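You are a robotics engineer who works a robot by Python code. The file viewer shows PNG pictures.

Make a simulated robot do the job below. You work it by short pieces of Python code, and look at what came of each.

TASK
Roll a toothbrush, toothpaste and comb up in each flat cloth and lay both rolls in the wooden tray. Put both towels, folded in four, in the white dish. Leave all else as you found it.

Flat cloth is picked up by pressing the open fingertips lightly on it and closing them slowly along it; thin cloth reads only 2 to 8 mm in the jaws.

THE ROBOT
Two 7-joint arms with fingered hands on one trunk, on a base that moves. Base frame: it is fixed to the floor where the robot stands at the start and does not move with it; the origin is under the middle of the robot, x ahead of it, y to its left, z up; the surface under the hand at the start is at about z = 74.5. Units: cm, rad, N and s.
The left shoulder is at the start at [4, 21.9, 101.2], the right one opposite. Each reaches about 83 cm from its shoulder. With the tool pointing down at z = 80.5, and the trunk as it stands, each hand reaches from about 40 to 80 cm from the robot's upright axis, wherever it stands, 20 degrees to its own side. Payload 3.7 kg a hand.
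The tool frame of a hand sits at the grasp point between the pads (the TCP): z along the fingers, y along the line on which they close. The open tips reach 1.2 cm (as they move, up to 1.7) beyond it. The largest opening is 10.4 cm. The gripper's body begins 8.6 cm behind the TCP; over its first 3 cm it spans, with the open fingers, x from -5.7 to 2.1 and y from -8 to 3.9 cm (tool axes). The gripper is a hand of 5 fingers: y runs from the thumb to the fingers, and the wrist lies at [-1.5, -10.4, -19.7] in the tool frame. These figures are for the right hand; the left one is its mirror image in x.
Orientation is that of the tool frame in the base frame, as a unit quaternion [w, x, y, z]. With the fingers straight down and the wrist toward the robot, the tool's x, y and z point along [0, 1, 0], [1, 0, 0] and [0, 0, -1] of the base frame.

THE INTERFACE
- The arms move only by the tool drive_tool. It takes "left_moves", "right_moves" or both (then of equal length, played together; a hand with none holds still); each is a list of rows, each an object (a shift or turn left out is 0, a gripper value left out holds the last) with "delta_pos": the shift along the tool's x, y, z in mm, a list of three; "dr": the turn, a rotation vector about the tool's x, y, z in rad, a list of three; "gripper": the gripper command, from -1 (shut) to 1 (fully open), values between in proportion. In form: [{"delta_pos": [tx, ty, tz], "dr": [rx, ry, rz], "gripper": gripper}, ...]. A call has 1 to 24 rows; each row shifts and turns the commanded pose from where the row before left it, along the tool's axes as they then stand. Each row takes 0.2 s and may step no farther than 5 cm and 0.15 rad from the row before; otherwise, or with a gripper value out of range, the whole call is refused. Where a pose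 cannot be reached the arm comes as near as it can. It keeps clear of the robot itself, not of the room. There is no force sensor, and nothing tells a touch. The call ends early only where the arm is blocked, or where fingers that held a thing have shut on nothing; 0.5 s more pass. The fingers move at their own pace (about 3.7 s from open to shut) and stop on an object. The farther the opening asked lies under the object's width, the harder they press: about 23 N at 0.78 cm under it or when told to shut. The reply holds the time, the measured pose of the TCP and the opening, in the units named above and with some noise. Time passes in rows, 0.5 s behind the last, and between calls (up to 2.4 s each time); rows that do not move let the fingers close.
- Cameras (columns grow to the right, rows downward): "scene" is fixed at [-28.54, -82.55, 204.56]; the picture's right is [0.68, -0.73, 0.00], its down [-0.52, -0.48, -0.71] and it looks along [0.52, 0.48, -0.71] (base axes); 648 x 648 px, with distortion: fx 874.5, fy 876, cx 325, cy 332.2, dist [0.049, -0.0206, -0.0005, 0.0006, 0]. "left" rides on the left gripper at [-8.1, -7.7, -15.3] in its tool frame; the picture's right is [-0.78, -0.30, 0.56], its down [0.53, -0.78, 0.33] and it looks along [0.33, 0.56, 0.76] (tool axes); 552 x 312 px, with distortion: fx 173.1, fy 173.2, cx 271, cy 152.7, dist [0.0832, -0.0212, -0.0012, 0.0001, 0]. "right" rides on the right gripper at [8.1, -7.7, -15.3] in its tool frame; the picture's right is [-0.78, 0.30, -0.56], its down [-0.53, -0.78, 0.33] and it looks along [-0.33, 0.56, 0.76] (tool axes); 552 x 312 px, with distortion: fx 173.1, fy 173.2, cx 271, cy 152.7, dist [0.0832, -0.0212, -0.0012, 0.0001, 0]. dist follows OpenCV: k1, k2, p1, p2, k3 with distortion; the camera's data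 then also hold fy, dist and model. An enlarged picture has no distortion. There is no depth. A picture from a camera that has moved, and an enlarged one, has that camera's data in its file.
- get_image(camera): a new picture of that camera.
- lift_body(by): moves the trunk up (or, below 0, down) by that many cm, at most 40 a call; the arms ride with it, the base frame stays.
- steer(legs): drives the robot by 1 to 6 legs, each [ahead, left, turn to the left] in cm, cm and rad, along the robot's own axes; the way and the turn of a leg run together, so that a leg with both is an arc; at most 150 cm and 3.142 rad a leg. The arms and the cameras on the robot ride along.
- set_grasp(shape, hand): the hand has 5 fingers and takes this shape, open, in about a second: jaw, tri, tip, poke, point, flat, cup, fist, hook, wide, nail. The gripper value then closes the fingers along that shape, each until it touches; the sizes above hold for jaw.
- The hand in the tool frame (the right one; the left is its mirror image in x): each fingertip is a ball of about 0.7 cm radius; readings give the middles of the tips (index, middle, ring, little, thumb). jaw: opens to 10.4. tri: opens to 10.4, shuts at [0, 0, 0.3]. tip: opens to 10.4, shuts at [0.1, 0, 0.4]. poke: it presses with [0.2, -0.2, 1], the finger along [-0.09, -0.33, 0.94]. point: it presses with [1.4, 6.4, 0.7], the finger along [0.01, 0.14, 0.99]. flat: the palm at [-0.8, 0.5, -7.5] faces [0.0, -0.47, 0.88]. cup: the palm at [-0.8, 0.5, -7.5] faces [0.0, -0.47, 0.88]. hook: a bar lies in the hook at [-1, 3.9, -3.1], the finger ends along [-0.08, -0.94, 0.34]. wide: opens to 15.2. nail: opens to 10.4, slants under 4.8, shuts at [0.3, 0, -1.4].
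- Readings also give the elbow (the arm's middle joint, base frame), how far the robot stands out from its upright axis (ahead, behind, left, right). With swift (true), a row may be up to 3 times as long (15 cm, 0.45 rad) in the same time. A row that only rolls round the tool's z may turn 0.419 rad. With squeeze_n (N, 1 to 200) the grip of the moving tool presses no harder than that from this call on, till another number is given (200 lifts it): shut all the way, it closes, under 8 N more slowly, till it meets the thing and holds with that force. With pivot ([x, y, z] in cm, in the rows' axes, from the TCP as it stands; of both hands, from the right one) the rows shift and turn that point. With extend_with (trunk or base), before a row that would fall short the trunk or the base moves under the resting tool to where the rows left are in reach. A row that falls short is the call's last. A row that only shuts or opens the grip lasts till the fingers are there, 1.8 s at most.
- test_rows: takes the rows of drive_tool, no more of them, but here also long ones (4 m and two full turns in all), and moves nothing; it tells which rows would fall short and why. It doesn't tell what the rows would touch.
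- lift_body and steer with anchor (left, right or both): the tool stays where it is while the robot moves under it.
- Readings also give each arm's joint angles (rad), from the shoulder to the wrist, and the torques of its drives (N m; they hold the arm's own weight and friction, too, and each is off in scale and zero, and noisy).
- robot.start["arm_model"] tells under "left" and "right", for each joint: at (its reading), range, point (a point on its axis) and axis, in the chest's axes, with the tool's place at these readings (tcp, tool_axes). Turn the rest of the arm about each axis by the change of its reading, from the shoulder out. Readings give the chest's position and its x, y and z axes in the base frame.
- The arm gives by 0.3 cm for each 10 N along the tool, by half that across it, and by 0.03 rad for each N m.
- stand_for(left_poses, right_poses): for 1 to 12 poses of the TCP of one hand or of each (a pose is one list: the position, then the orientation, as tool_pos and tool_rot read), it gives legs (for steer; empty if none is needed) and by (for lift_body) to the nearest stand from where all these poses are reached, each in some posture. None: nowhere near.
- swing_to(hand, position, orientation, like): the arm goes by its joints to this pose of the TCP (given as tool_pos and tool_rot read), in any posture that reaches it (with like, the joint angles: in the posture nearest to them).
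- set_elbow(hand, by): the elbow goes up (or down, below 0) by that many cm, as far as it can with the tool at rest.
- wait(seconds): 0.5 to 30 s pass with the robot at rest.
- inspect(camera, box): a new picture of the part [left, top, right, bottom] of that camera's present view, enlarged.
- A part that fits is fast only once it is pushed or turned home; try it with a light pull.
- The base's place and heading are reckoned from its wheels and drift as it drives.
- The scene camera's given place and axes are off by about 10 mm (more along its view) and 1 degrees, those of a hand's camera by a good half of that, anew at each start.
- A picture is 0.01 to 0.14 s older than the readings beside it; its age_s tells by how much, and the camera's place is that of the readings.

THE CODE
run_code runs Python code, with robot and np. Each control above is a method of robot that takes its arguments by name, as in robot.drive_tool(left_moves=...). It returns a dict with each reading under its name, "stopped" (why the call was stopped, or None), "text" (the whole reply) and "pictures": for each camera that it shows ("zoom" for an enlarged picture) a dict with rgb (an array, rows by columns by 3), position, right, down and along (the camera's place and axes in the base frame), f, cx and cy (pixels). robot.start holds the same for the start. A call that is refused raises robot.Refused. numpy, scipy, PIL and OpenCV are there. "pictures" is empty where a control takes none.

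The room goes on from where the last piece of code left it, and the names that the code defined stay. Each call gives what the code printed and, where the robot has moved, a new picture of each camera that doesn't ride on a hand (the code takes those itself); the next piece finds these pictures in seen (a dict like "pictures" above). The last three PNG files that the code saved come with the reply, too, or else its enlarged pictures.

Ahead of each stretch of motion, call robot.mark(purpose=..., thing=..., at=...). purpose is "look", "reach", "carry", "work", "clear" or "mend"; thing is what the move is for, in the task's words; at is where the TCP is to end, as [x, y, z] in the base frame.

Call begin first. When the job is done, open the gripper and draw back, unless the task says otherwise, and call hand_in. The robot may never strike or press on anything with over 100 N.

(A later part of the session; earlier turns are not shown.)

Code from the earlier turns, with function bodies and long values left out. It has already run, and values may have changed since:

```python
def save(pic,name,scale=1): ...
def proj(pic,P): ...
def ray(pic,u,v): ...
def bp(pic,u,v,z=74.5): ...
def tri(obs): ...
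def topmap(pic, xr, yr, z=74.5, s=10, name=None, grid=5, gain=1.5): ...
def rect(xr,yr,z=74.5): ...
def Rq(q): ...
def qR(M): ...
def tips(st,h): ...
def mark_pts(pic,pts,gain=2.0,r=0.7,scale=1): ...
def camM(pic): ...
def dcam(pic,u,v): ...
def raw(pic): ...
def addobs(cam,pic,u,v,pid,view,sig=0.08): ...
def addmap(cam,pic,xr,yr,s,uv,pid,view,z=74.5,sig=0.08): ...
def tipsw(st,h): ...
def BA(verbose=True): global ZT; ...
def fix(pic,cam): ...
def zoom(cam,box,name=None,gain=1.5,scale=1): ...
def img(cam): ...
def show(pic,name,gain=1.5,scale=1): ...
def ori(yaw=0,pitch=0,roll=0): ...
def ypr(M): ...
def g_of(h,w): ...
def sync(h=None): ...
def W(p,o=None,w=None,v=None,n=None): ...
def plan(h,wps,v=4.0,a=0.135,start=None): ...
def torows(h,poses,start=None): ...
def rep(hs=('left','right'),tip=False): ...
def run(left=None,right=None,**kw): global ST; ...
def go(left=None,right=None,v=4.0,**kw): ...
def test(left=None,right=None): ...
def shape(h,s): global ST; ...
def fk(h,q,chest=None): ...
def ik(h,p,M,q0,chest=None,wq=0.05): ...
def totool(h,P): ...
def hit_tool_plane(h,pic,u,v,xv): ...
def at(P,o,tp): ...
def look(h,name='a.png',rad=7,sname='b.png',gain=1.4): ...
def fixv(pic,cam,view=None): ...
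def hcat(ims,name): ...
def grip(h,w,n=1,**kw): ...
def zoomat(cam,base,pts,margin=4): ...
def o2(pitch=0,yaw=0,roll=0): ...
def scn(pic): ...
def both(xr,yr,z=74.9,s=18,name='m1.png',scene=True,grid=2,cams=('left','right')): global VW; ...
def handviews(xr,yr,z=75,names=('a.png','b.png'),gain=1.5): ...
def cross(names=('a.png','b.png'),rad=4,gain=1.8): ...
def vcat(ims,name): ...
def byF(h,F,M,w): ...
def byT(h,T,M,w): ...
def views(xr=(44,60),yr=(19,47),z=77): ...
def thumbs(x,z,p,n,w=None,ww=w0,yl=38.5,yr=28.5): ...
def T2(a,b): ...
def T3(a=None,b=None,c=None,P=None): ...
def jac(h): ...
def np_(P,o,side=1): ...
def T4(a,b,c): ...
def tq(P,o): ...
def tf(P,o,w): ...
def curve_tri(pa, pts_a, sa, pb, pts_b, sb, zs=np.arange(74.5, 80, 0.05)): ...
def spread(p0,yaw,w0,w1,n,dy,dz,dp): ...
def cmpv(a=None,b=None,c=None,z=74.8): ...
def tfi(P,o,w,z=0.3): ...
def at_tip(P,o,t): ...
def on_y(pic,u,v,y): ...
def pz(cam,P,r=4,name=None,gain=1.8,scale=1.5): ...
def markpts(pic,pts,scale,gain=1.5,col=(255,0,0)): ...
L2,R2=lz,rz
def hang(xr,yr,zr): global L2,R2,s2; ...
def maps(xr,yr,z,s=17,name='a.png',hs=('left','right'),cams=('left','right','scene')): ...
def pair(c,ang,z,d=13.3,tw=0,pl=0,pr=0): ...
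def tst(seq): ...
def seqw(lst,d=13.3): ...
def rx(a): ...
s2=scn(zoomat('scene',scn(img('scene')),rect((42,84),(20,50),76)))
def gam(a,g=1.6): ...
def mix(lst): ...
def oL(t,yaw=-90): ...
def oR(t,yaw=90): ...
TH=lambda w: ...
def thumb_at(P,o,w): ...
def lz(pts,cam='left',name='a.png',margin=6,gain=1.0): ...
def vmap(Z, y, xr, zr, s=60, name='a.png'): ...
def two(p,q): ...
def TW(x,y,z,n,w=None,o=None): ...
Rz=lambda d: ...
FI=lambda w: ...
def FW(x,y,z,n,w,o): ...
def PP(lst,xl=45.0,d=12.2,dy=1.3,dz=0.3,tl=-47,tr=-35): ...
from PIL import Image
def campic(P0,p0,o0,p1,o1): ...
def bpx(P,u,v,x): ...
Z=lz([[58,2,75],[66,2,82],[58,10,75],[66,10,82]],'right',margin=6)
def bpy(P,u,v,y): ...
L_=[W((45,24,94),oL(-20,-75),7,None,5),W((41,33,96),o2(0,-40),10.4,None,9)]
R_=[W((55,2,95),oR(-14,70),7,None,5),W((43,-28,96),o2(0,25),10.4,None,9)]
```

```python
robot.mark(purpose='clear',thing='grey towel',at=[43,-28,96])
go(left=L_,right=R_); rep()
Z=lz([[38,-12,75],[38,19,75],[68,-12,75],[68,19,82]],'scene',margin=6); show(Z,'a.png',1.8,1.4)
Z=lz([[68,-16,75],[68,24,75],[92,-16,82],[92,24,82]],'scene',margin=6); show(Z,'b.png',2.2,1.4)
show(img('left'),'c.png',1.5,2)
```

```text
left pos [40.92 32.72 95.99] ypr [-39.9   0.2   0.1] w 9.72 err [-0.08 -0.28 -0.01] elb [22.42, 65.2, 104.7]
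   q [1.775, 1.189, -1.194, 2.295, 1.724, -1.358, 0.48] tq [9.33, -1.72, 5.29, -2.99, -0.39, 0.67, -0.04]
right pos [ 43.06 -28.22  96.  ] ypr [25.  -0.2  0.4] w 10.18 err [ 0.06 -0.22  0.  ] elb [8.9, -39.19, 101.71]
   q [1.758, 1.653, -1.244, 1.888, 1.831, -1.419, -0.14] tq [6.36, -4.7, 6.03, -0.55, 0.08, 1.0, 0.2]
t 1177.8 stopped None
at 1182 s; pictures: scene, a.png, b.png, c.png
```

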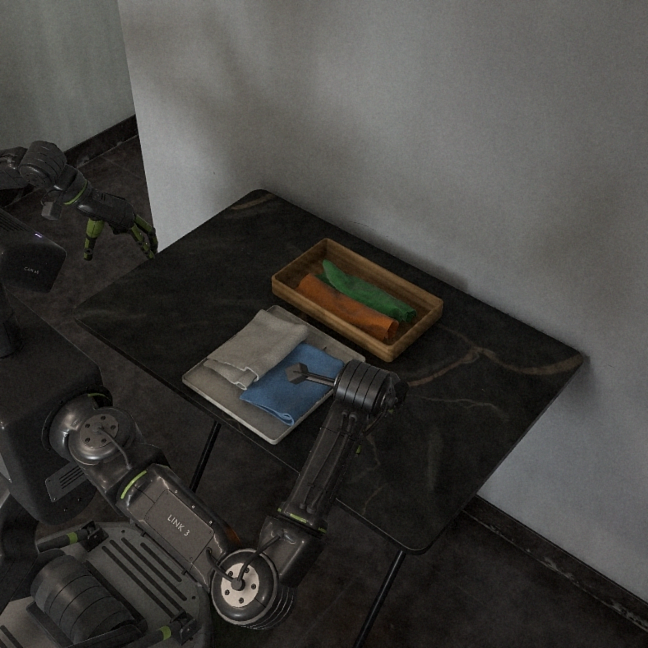

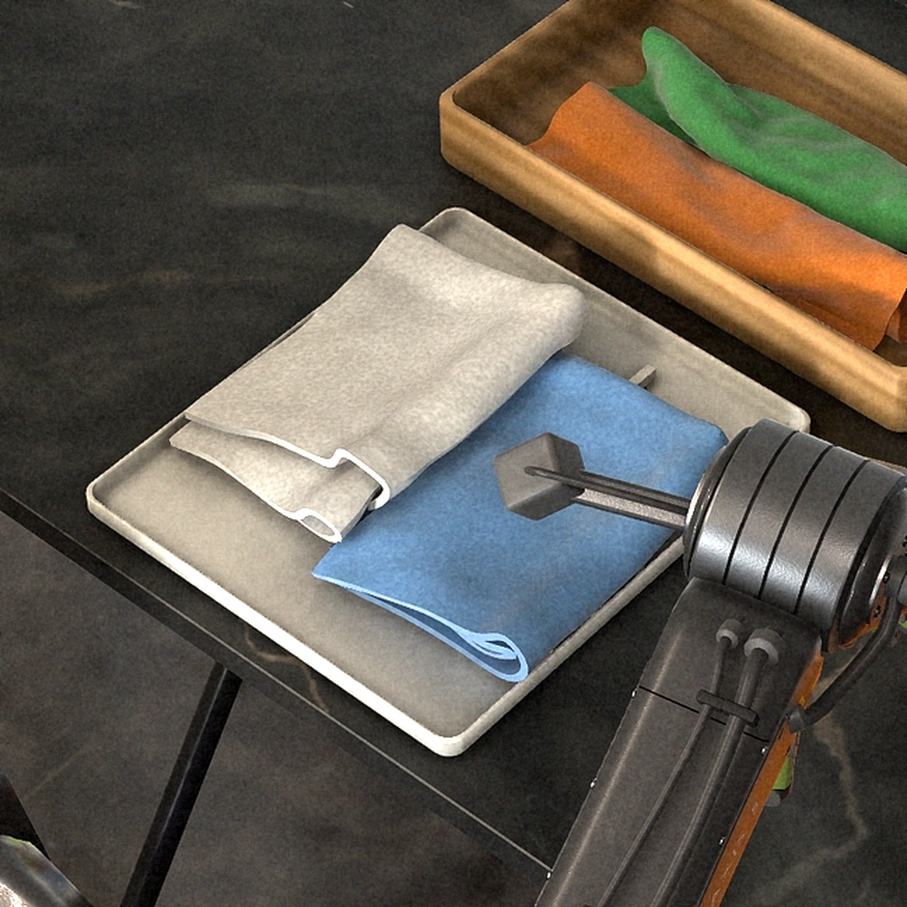

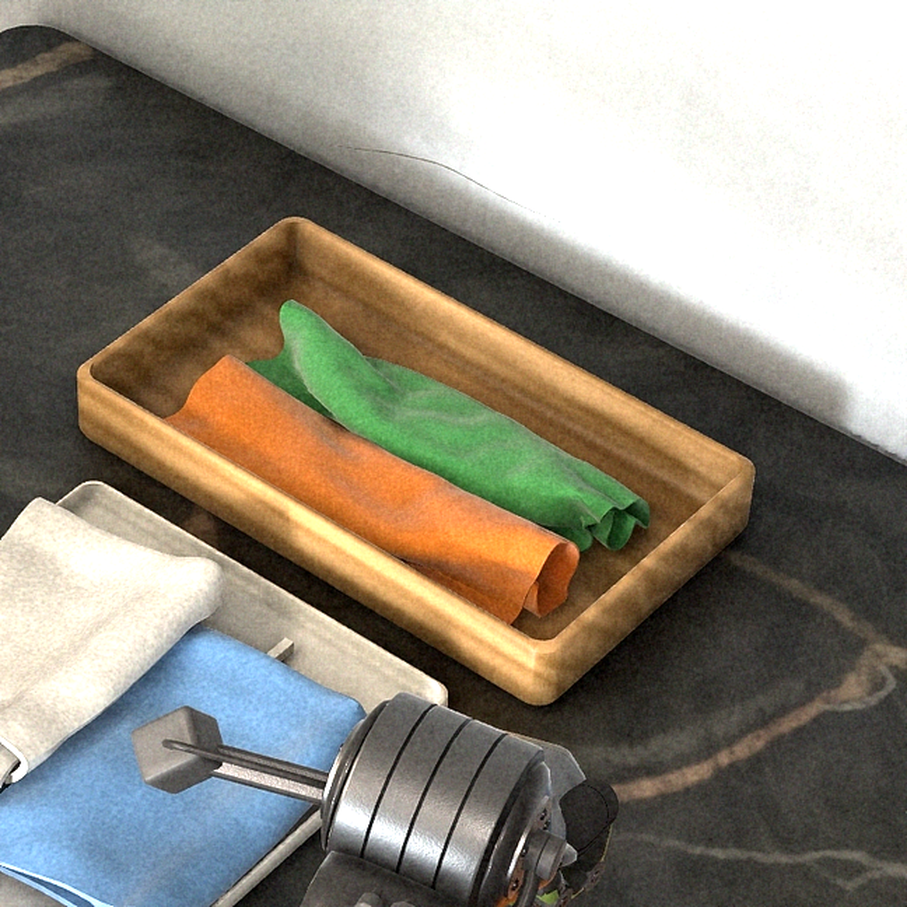

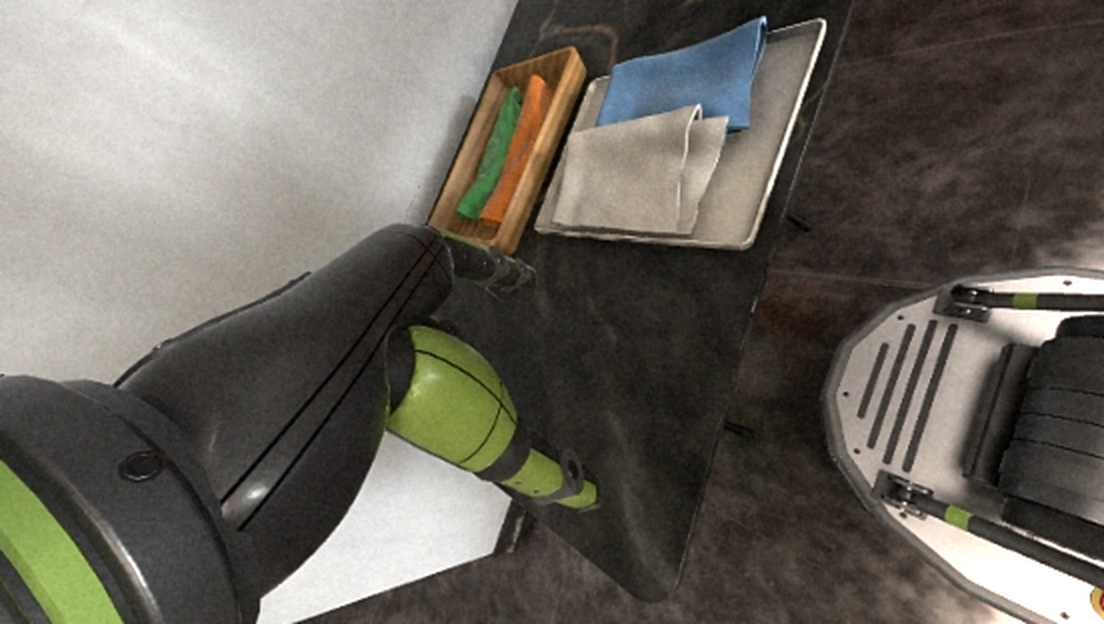

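```python
a=robot.start['pictures']['scene']['rgb']; b=robot.get_image(camera='scene')['pictures']['scene']['rgb']
cr=lambda r: Image.fromarray(np.clip(r[170:560,60:600].astype(float)*1.7,0,255).astype('uint8'))
im=Image.new('RGB',(1080,390)); im.paste(cr(a),(0,0)); im.paste(cr(b),(540,0)); im.save('a.png')
Z=lz([[38,-12,75],[38,19,75],[68,-12,75],[68,19,82],[90,-14,78],[90,20,78]],'right',margin=6); show(Z,'b.png',1.5,2)
Z=lz([[42,0,75],[42,19,75],[66,0,81],[66,19,75]],'left',margin=6); show(Z,'c.png',1.5,2)
```

```text
at 1187 s; pictures: a.png, b.png, c.png
```

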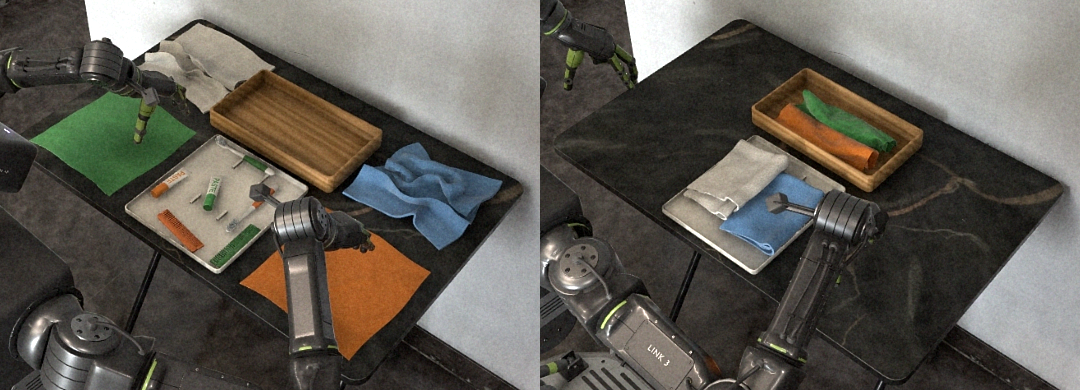

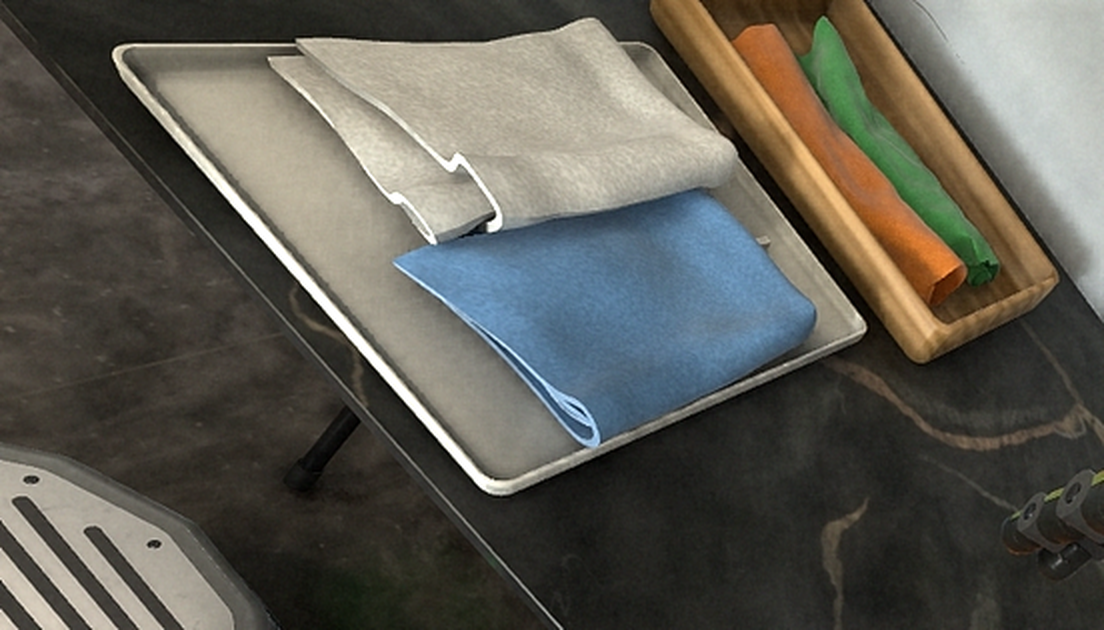

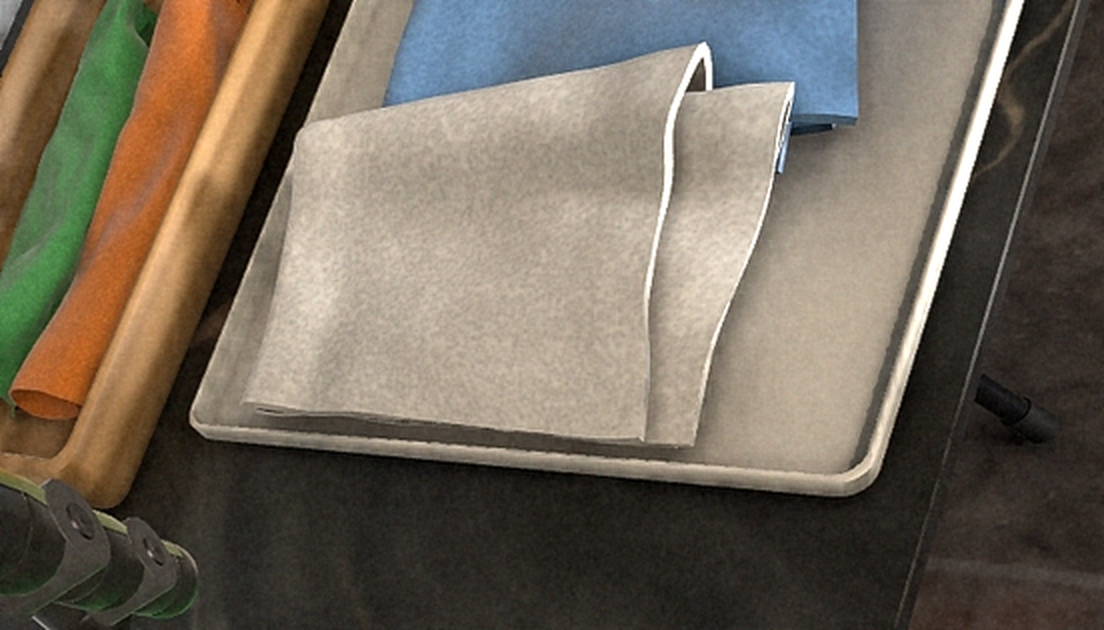

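Request:
hand_in()

```text
Handed in.
```

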